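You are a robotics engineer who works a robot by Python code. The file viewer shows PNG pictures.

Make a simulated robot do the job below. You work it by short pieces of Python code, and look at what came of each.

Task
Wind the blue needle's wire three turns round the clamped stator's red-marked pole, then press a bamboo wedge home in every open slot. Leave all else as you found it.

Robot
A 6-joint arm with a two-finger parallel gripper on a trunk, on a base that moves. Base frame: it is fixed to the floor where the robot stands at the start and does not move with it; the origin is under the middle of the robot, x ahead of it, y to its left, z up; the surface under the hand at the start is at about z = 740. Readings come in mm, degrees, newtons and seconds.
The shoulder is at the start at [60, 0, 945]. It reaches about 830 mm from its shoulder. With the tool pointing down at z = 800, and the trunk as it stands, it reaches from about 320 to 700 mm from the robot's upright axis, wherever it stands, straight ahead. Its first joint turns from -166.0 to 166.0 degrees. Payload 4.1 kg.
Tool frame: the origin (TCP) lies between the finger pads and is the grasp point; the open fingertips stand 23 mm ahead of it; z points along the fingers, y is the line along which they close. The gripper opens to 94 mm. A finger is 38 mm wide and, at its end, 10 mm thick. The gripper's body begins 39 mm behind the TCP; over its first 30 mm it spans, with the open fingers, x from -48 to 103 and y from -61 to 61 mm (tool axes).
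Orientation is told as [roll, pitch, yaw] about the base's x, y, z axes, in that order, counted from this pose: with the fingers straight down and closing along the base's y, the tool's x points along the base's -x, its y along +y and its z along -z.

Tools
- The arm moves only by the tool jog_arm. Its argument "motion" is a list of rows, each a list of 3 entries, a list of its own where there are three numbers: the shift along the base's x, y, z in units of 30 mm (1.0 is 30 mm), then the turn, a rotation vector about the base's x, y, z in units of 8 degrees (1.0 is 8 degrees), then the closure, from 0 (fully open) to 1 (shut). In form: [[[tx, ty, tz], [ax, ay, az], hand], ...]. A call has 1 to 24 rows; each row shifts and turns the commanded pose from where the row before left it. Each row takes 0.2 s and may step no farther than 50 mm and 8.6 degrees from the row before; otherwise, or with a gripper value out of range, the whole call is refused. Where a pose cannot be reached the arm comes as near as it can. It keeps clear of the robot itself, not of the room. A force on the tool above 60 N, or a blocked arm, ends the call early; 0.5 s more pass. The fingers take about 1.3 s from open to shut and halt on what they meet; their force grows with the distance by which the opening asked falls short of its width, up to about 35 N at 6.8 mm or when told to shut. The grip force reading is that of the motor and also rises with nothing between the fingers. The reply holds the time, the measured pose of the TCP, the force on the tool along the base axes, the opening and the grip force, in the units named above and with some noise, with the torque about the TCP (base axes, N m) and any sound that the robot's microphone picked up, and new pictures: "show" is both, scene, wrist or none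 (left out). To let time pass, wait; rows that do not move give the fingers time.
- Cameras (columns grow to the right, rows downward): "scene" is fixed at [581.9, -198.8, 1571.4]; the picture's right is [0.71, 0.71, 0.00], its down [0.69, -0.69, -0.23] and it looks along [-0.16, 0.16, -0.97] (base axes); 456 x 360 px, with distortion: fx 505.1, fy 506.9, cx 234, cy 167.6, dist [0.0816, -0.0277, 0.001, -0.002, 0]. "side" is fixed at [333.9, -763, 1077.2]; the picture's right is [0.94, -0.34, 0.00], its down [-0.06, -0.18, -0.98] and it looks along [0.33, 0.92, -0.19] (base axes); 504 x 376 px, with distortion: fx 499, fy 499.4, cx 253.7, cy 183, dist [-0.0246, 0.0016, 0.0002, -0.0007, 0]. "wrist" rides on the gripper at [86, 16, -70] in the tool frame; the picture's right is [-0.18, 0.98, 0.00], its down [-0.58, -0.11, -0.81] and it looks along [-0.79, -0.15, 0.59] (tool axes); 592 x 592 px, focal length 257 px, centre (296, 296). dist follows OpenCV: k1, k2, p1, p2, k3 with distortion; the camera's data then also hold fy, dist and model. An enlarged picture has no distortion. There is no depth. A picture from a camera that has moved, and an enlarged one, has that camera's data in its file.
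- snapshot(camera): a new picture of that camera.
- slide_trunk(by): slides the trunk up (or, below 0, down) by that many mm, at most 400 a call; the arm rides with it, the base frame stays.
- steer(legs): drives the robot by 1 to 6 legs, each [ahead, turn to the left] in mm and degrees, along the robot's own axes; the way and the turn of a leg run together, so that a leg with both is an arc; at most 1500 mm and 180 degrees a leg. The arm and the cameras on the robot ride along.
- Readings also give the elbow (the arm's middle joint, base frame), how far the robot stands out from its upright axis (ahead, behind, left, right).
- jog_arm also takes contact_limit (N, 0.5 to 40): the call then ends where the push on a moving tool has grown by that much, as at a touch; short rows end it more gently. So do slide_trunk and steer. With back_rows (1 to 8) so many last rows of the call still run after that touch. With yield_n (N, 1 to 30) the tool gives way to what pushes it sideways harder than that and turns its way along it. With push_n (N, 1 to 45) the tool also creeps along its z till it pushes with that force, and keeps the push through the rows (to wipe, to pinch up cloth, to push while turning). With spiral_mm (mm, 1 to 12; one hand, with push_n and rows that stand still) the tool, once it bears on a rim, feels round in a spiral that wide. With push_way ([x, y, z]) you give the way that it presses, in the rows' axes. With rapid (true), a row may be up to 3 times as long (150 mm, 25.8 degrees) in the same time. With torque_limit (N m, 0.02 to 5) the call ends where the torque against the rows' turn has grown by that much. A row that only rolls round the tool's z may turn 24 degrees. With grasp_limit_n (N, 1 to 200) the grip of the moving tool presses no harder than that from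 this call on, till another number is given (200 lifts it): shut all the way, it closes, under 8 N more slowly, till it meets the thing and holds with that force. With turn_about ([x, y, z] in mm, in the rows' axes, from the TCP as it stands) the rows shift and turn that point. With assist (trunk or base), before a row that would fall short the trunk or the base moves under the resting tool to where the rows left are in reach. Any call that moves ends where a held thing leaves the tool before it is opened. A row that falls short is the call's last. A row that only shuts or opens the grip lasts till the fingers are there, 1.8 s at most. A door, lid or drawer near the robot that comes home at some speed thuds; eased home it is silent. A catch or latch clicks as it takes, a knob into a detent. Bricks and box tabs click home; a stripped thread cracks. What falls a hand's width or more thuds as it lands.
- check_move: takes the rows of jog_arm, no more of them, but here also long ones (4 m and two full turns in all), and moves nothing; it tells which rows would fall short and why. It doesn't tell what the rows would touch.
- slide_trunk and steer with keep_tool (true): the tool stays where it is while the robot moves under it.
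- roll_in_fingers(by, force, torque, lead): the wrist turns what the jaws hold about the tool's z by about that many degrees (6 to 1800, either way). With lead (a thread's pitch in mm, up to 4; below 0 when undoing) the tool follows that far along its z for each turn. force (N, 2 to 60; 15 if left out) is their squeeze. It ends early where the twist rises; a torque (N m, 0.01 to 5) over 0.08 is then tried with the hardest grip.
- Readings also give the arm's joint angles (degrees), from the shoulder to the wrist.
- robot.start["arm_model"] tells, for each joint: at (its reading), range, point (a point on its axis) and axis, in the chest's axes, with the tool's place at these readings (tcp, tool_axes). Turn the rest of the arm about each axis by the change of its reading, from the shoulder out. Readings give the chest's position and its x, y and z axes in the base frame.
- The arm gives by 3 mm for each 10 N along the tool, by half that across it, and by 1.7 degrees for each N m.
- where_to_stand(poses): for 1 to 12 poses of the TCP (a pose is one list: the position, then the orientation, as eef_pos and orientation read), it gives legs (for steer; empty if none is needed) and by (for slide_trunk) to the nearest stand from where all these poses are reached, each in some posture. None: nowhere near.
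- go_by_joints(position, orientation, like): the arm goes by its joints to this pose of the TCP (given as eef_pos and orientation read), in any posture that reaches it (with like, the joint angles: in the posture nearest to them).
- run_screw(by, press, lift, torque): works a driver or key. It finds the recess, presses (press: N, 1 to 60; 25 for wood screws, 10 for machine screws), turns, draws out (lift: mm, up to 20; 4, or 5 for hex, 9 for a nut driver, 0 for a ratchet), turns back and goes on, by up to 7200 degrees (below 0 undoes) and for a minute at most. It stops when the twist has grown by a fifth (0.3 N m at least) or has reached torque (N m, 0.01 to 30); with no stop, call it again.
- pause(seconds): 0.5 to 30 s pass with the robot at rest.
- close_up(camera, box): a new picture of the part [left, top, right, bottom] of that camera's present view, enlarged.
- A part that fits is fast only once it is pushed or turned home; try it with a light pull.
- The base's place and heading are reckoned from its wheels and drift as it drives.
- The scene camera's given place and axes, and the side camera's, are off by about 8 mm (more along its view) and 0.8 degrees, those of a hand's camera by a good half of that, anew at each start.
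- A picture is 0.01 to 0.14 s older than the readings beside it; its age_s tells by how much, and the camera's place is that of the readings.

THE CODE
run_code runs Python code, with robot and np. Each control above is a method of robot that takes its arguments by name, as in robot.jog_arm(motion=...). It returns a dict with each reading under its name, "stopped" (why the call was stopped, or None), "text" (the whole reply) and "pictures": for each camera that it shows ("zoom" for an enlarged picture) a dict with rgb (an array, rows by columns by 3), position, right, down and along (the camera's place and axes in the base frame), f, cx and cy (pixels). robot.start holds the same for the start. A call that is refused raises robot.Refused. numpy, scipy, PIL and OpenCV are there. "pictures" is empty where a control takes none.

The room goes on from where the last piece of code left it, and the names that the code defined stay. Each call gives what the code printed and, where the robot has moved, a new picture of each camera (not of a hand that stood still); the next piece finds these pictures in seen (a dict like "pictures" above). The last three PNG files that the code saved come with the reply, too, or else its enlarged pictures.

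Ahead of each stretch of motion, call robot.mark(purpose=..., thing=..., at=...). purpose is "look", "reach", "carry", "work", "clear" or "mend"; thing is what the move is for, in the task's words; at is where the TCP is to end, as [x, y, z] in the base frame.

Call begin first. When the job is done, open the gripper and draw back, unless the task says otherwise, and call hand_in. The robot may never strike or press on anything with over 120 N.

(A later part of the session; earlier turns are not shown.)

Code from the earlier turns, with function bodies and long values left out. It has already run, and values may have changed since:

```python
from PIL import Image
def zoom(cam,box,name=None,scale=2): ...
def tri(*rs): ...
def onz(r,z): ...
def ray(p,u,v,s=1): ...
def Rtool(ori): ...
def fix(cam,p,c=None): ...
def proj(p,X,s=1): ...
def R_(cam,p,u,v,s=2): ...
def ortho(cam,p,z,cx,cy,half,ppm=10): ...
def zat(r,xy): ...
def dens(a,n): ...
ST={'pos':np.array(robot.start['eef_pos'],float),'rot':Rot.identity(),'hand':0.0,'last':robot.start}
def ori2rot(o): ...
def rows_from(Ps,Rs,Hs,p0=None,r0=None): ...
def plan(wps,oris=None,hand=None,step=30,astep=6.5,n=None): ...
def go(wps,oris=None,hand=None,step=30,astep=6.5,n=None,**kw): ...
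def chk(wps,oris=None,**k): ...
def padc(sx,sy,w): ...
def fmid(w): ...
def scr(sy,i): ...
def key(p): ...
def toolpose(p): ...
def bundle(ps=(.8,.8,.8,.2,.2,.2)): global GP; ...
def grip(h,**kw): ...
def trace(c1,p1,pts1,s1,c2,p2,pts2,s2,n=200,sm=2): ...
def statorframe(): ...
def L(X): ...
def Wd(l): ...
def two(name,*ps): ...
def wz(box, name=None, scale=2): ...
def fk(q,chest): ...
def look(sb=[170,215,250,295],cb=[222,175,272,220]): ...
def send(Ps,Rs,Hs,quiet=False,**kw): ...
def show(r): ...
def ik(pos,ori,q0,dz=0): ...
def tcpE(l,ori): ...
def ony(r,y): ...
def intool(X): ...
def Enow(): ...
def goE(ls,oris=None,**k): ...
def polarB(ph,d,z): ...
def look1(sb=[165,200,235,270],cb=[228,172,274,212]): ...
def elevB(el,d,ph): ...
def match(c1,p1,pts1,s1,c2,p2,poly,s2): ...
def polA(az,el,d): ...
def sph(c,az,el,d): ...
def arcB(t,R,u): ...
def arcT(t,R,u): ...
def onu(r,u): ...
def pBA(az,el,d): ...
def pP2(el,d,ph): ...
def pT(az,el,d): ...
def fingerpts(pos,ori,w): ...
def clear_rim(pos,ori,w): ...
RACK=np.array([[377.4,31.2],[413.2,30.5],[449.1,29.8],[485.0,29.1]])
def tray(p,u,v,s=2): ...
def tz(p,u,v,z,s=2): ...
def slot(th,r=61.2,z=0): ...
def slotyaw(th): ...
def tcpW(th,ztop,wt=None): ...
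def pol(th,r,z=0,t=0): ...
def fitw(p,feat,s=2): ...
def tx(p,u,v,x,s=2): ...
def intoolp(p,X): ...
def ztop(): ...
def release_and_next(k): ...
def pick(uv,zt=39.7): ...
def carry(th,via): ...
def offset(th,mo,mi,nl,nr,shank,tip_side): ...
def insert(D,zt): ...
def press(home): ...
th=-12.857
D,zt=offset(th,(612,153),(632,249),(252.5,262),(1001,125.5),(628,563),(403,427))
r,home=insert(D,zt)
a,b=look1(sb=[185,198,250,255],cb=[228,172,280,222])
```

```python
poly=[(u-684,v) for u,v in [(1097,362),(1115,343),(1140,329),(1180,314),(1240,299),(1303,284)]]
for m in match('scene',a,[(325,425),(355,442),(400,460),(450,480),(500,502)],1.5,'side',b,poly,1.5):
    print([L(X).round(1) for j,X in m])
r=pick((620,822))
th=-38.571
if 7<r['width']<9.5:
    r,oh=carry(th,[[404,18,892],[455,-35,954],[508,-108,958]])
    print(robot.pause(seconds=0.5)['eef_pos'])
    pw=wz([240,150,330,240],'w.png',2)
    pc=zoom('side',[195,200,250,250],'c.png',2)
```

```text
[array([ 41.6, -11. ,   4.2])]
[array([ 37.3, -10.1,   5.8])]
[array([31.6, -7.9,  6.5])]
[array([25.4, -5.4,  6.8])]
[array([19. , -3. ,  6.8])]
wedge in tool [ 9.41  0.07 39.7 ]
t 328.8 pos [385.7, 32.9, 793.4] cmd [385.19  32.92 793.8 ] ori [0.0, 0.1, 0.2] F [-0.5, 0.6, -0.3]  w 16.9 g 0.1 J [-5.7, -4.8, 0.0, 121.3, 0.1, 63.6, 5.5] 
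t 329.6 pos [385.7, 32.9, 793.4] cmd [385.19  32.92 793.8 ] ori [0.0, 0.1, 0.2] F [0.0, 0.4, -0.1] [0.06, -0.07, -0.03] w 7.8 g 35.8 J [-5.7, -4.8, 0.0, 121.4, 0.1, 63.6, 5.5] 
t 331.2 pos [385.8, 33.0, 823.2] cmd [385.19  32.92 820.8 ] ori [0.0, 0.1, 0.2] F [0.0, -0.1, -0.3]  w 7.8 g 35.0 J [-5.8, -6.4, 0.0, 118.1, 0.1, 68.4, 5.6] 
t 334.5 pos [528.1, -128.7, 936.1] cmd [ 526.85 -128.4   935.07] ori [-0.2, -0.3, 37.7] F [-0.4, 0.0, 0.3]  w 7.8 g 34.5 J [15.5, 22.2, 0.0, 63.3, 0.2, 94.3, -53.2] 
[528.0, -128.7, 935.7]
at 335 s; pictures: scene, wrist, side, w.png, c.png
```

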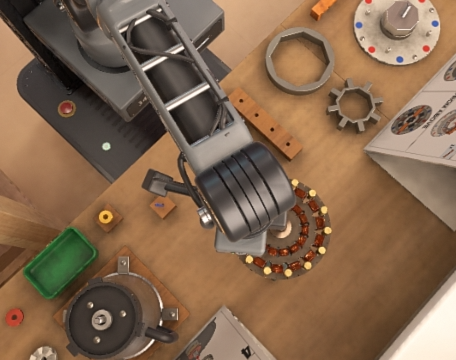

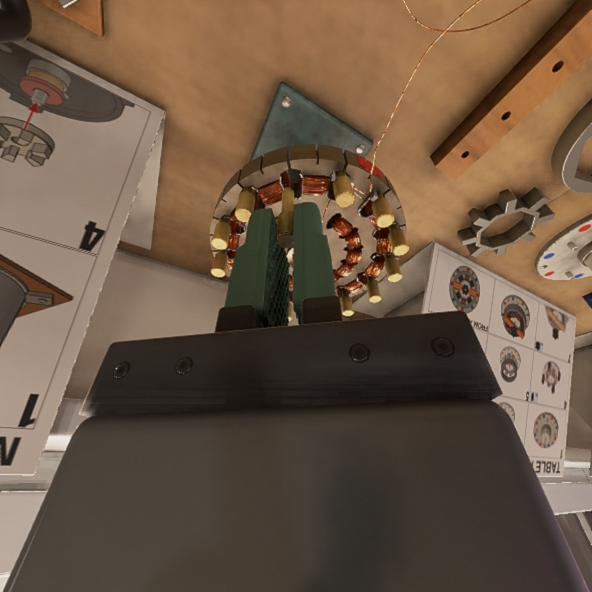

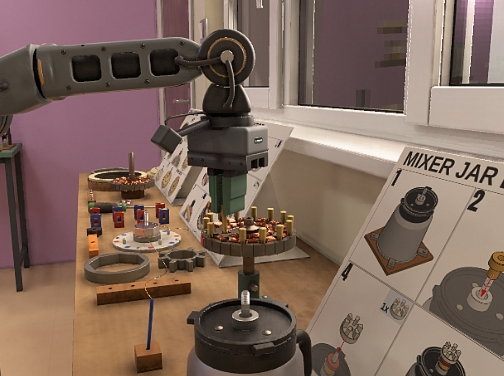

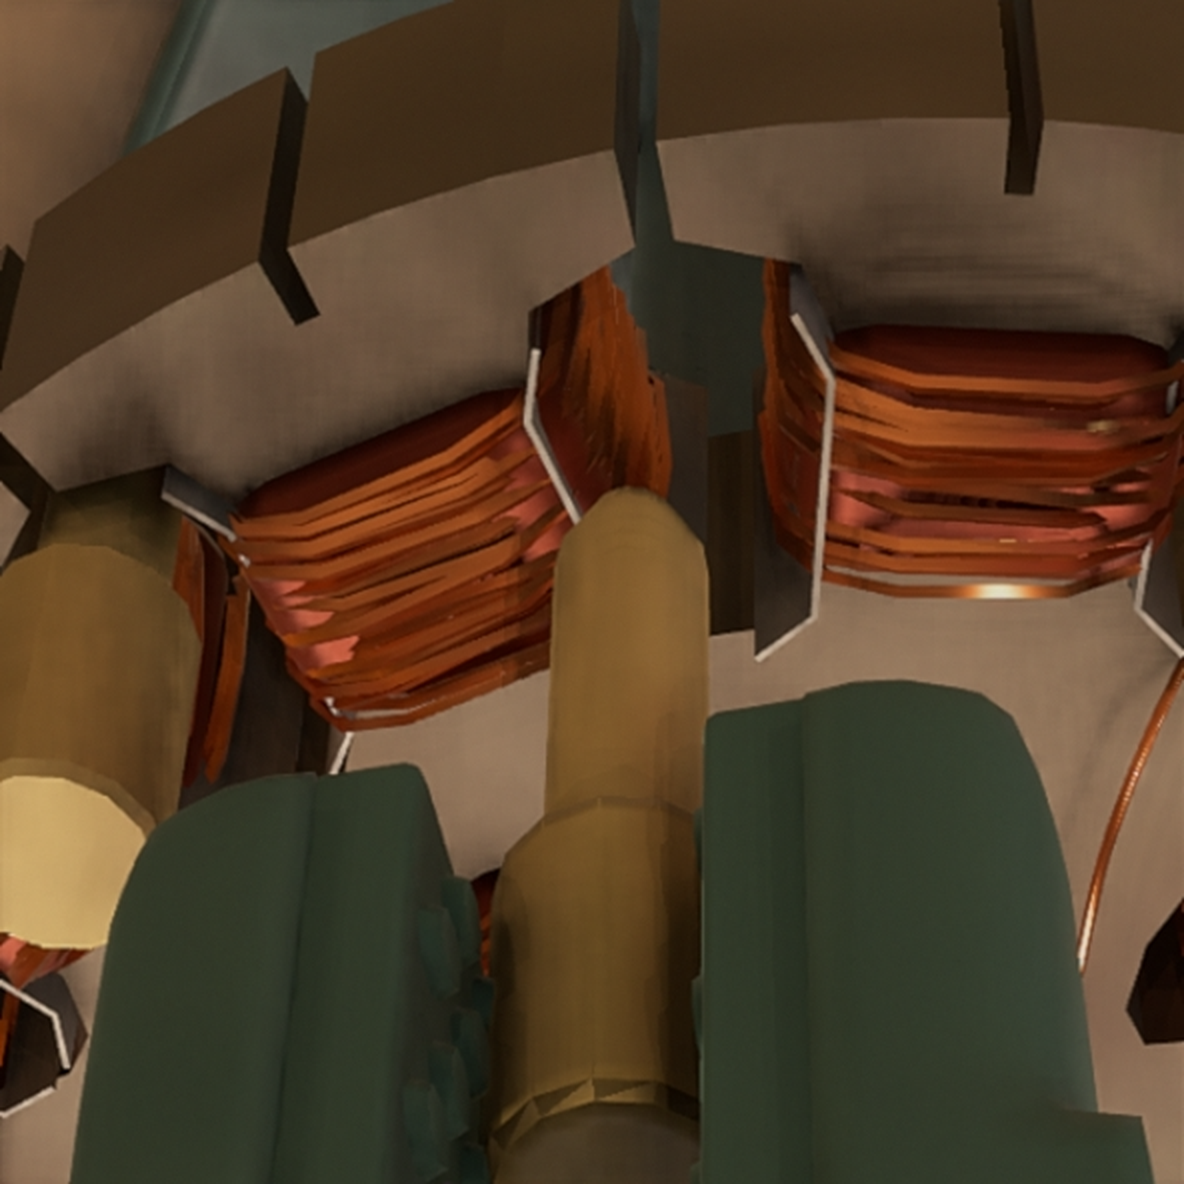

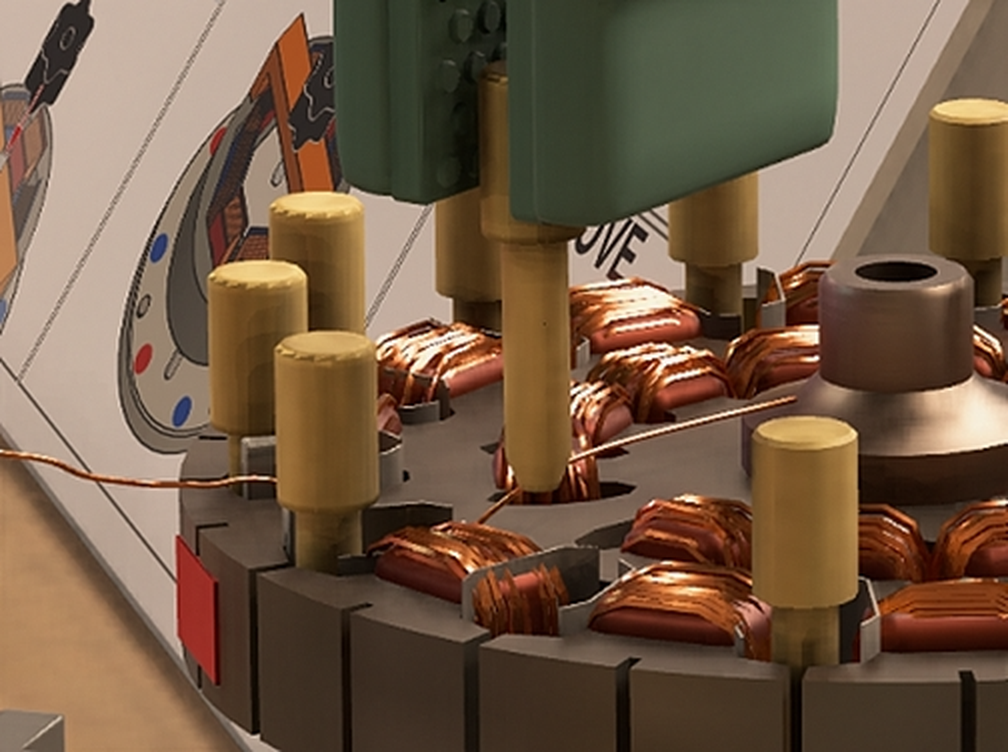

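```python
D,zt=offset(th,(636,145.5),(655.5,243),(273.5,254),(1025,119.5),(630.5,575),(538,487))
assert np.linalg.norm(D)<3
r,home=insert(D,zt)
print(robot.pause(seconds=0.5)['mean force'])
pw=wz([240,160,330,250],'w.png',1)
pc=zoom('side',[195,200,250,250],'c.png',2)
```

```text
fit [-0.02  2.35 -2.26] [-0.9 -0.7 -0.3  1.3  0.7 -0.8  0.5  0.1] slot [ 8.33  1.17 63.72] wedge [ 9.2  -0.16 45.6 ] dy 1.32 ds -1.5 tip z 12.66 D [-1.39  0.6 ]
t 337.6 pos [524.8, -128.5, 906.6] cmd [ 525.46 -127.8   906.21] ori [-0.2, -0.3, 37.7] F [0.6, -0.3, -0.5]  w 7.8 g 34.5 J [15.4, 20.9, 0.0, 70.2, 0.2, 88.6, -53.1] 
left to home 2.199999999999932 None
[0.18, -0.12, 0.16]
at 338 s; pictures: scene, wrist, side, w.png, c.png
```

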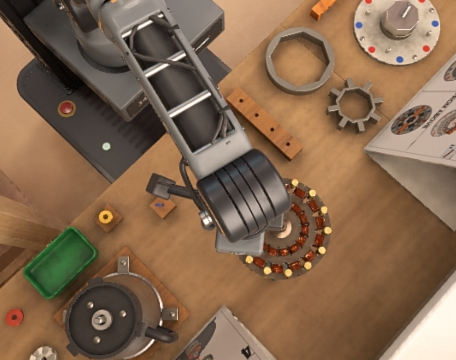

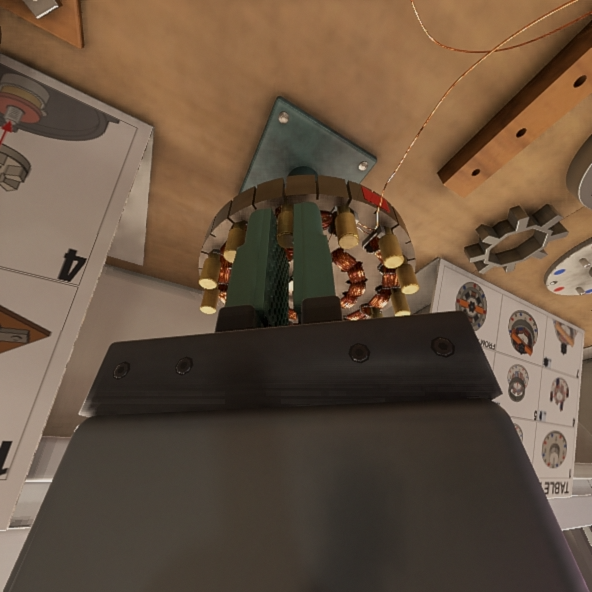

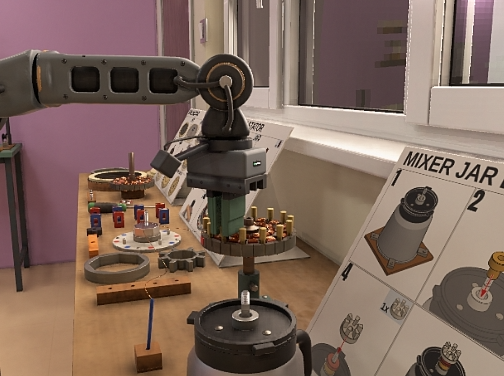

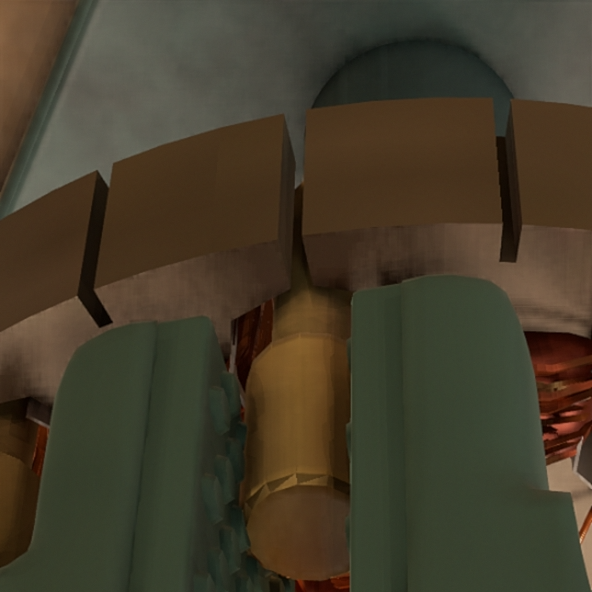

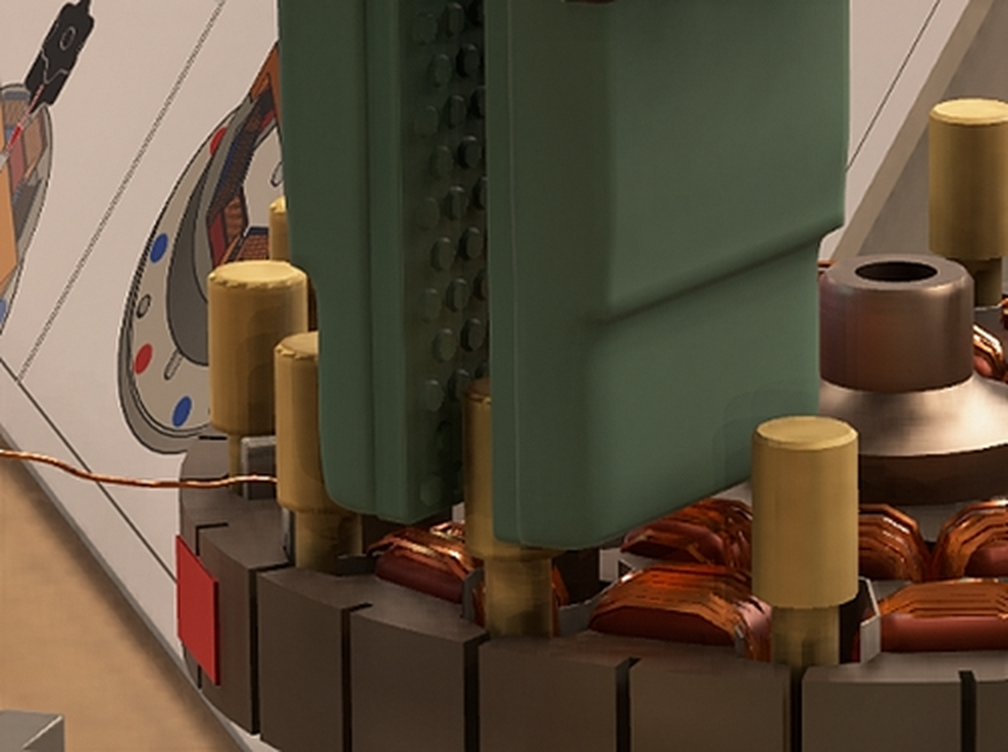

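```python
r=press(home)
pc=zoom('side',[195,200,250,250],'c.png',1)
```

```text
t 339.7 pos [526.1, -127.5, 905.6] cmd [ 525.46 -127.8   899.81] ori [-0.3, -0.3, 37.7] F [0.9, -0.2, 10.4]  w 7.8 g 35.0 J [15.4, 21.0, 0.0, 70.3, 0.1, 88.4, -53.1] 
   ['heard: snap']
t 341.0 pos [526.3, -127.6, 905.6] cmd [ 525.46 -127.8   906.38] ori [0.2, -0.1, 37.6] F [-0.5, -0.4, -3.9]  w 7.8 g 35.0 J [15.4, 21.2, 0.0, 69.9, 0.3, 89.0, -53.2] 
pull [-0.59, -0.05, -5.15] [526.3, -127.6, 905.6] []
at 341 s; pictures: scene, wrist, side, c.png
```

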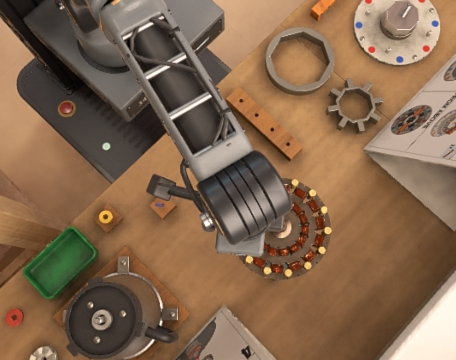

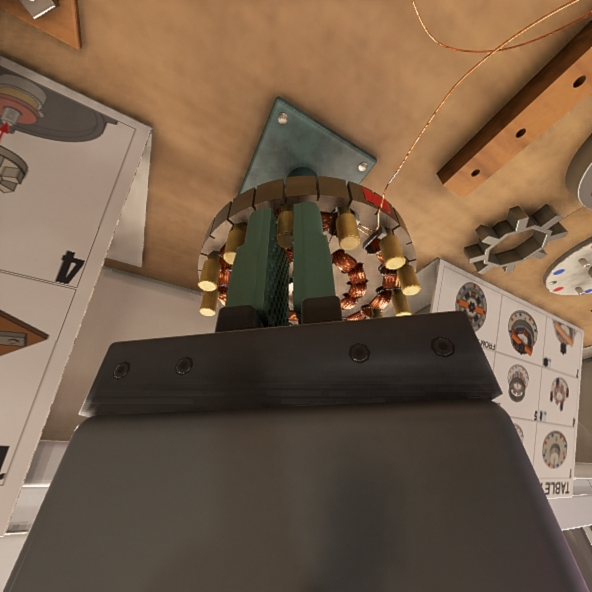

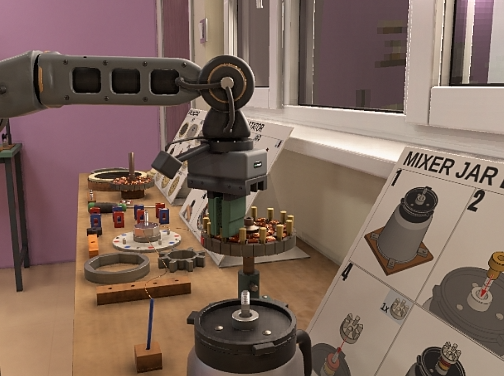

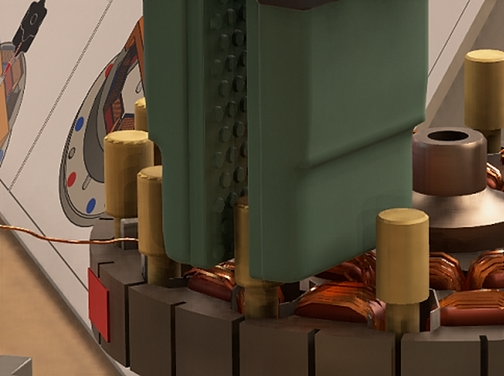

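```python
p0=ST['pos'].copy();end=np.array([430.,-45,1005])
robot.mark(purpose='clear',thing='bamboo wedge',at=list(map(float,end)))
send([p0+[0,0,-2.2]],[ST['rot']],[1-14/94],quiet=True)
go([p0+[0,0,24]],[oh],step=12)
r=go([[505,-112,965],end],[[0,0,30],[0,0,10]],hand=0.0,step=22)
ps=zoom('scene',[222,168,338,288],'s.png',2)
pc=zoom('side',[90,190,310,376],'c.png',2)
pw=wz([170,110,330,270],'w.png',2)
```

```text
t 343.3 pos [526.7, -127.5, 929.9] cmd [ 525.46 -127.8   930.38] ori [0.1, -0.2, 37.6] F [-0.7, 0.7, -0.3]  w 14.0 g 0.1 J [15.4, 21.8, 0.0, 64.7, 0.3, 93.5, -53.1] 
t 345.3 pos [430.1, -44.7, 1006.0] cmd [ 430.  -45. 1005.] ori [-0.1, -0.4, 10.3] F [0.4, -0.4, -0.2]  w 94.1 g 0.0 J [6.8, 2.1, 0.0, 77.5, 0.0, 100.1, -17.0]
at 345 s; pictures: scene, wrist, side, s.png, c.png, w.png
```

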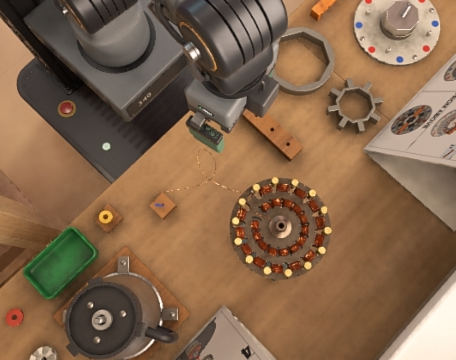

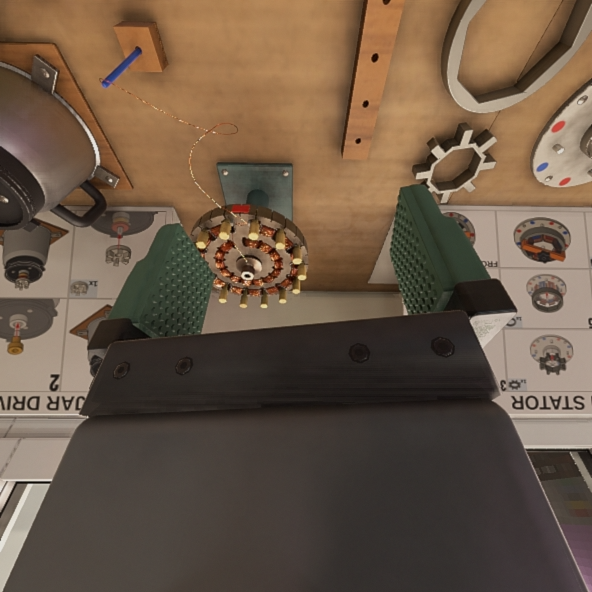

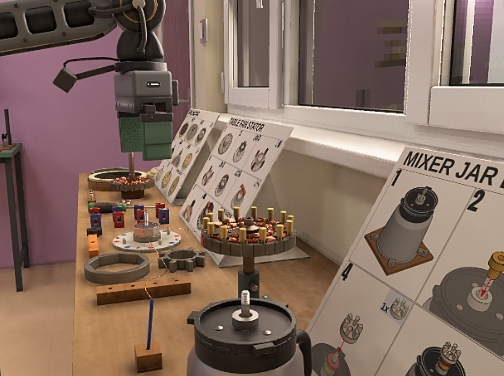

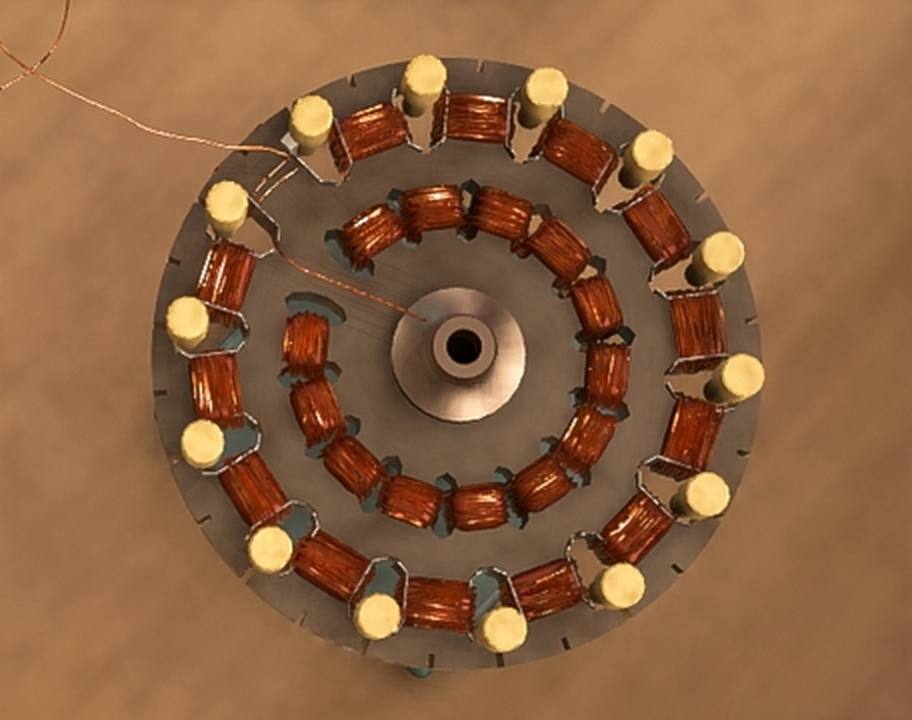

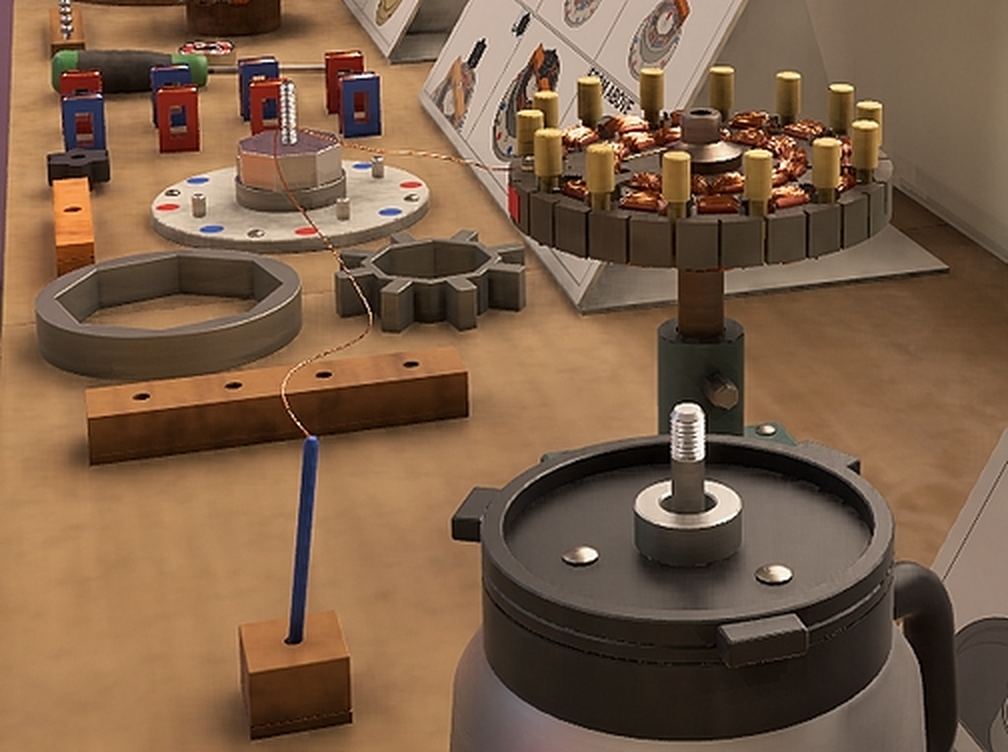

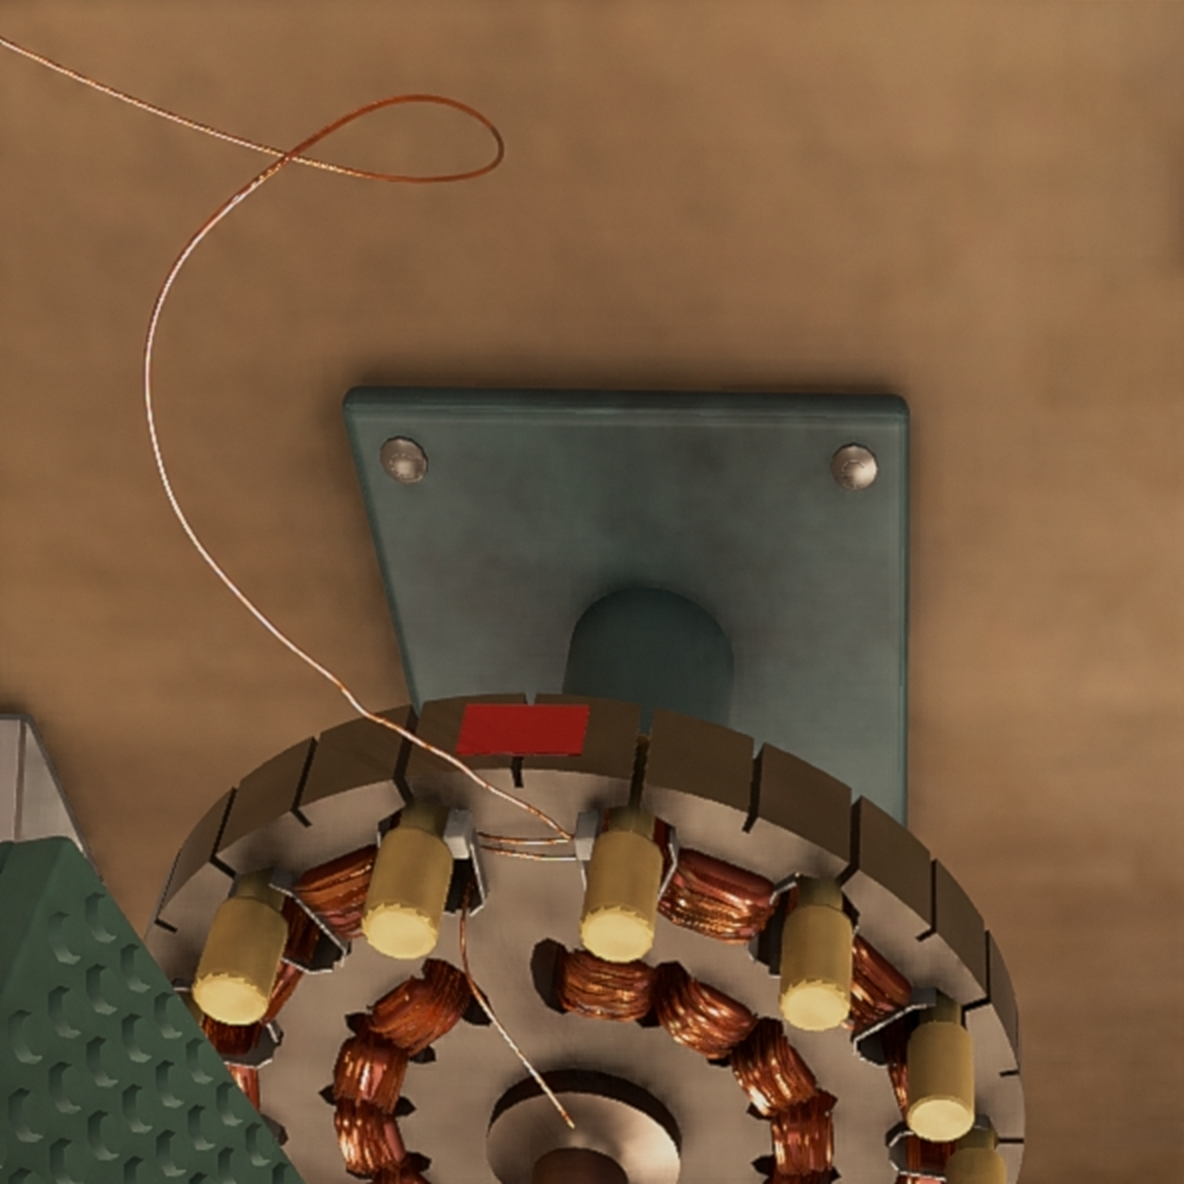

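```python
pc=zoom('side',[195,200,265,255],'c.png',2)
fc=fix('side',pc)
from PIL import ImageDraw
im=Image.open('c.png');d=ImageDraw.Draw(im)
for k in range(14):
    u,v=proj(fc,slot(12.857+k*360/14,z=20.8),2);d.line([u-9,v,u+9,v],fill='blue');d.line([u,v-5,u,v+5],fill='blue')
im.save('c.png')
```

```text
at 345 s; pictures: c.png
```

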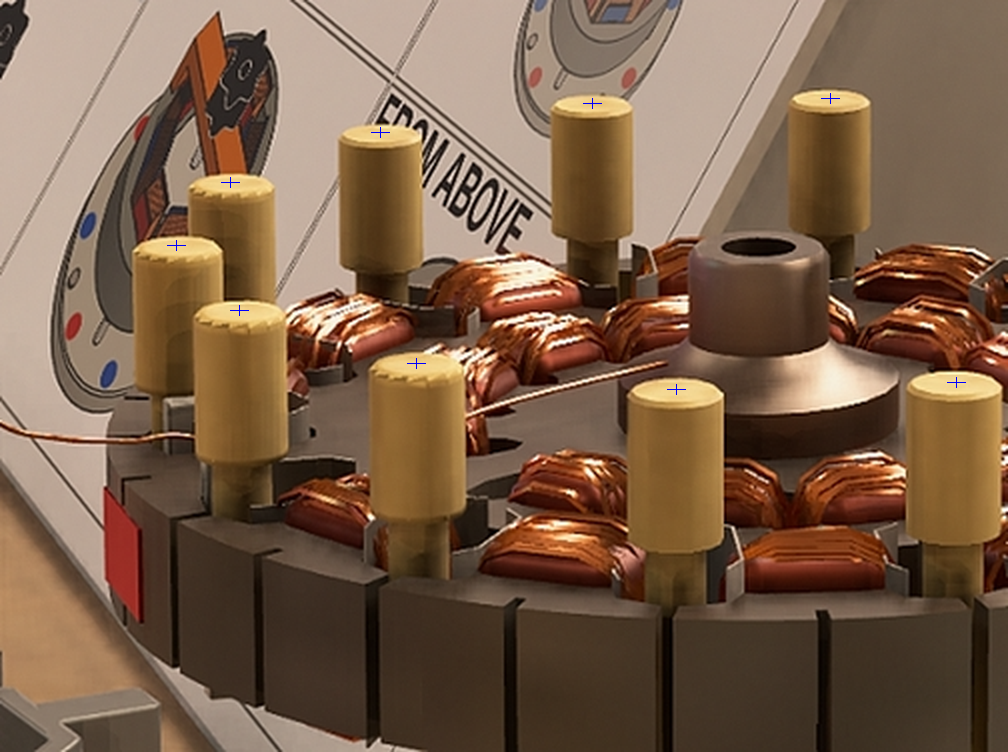

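Request:
hand_in()

```text
Handed in.
```

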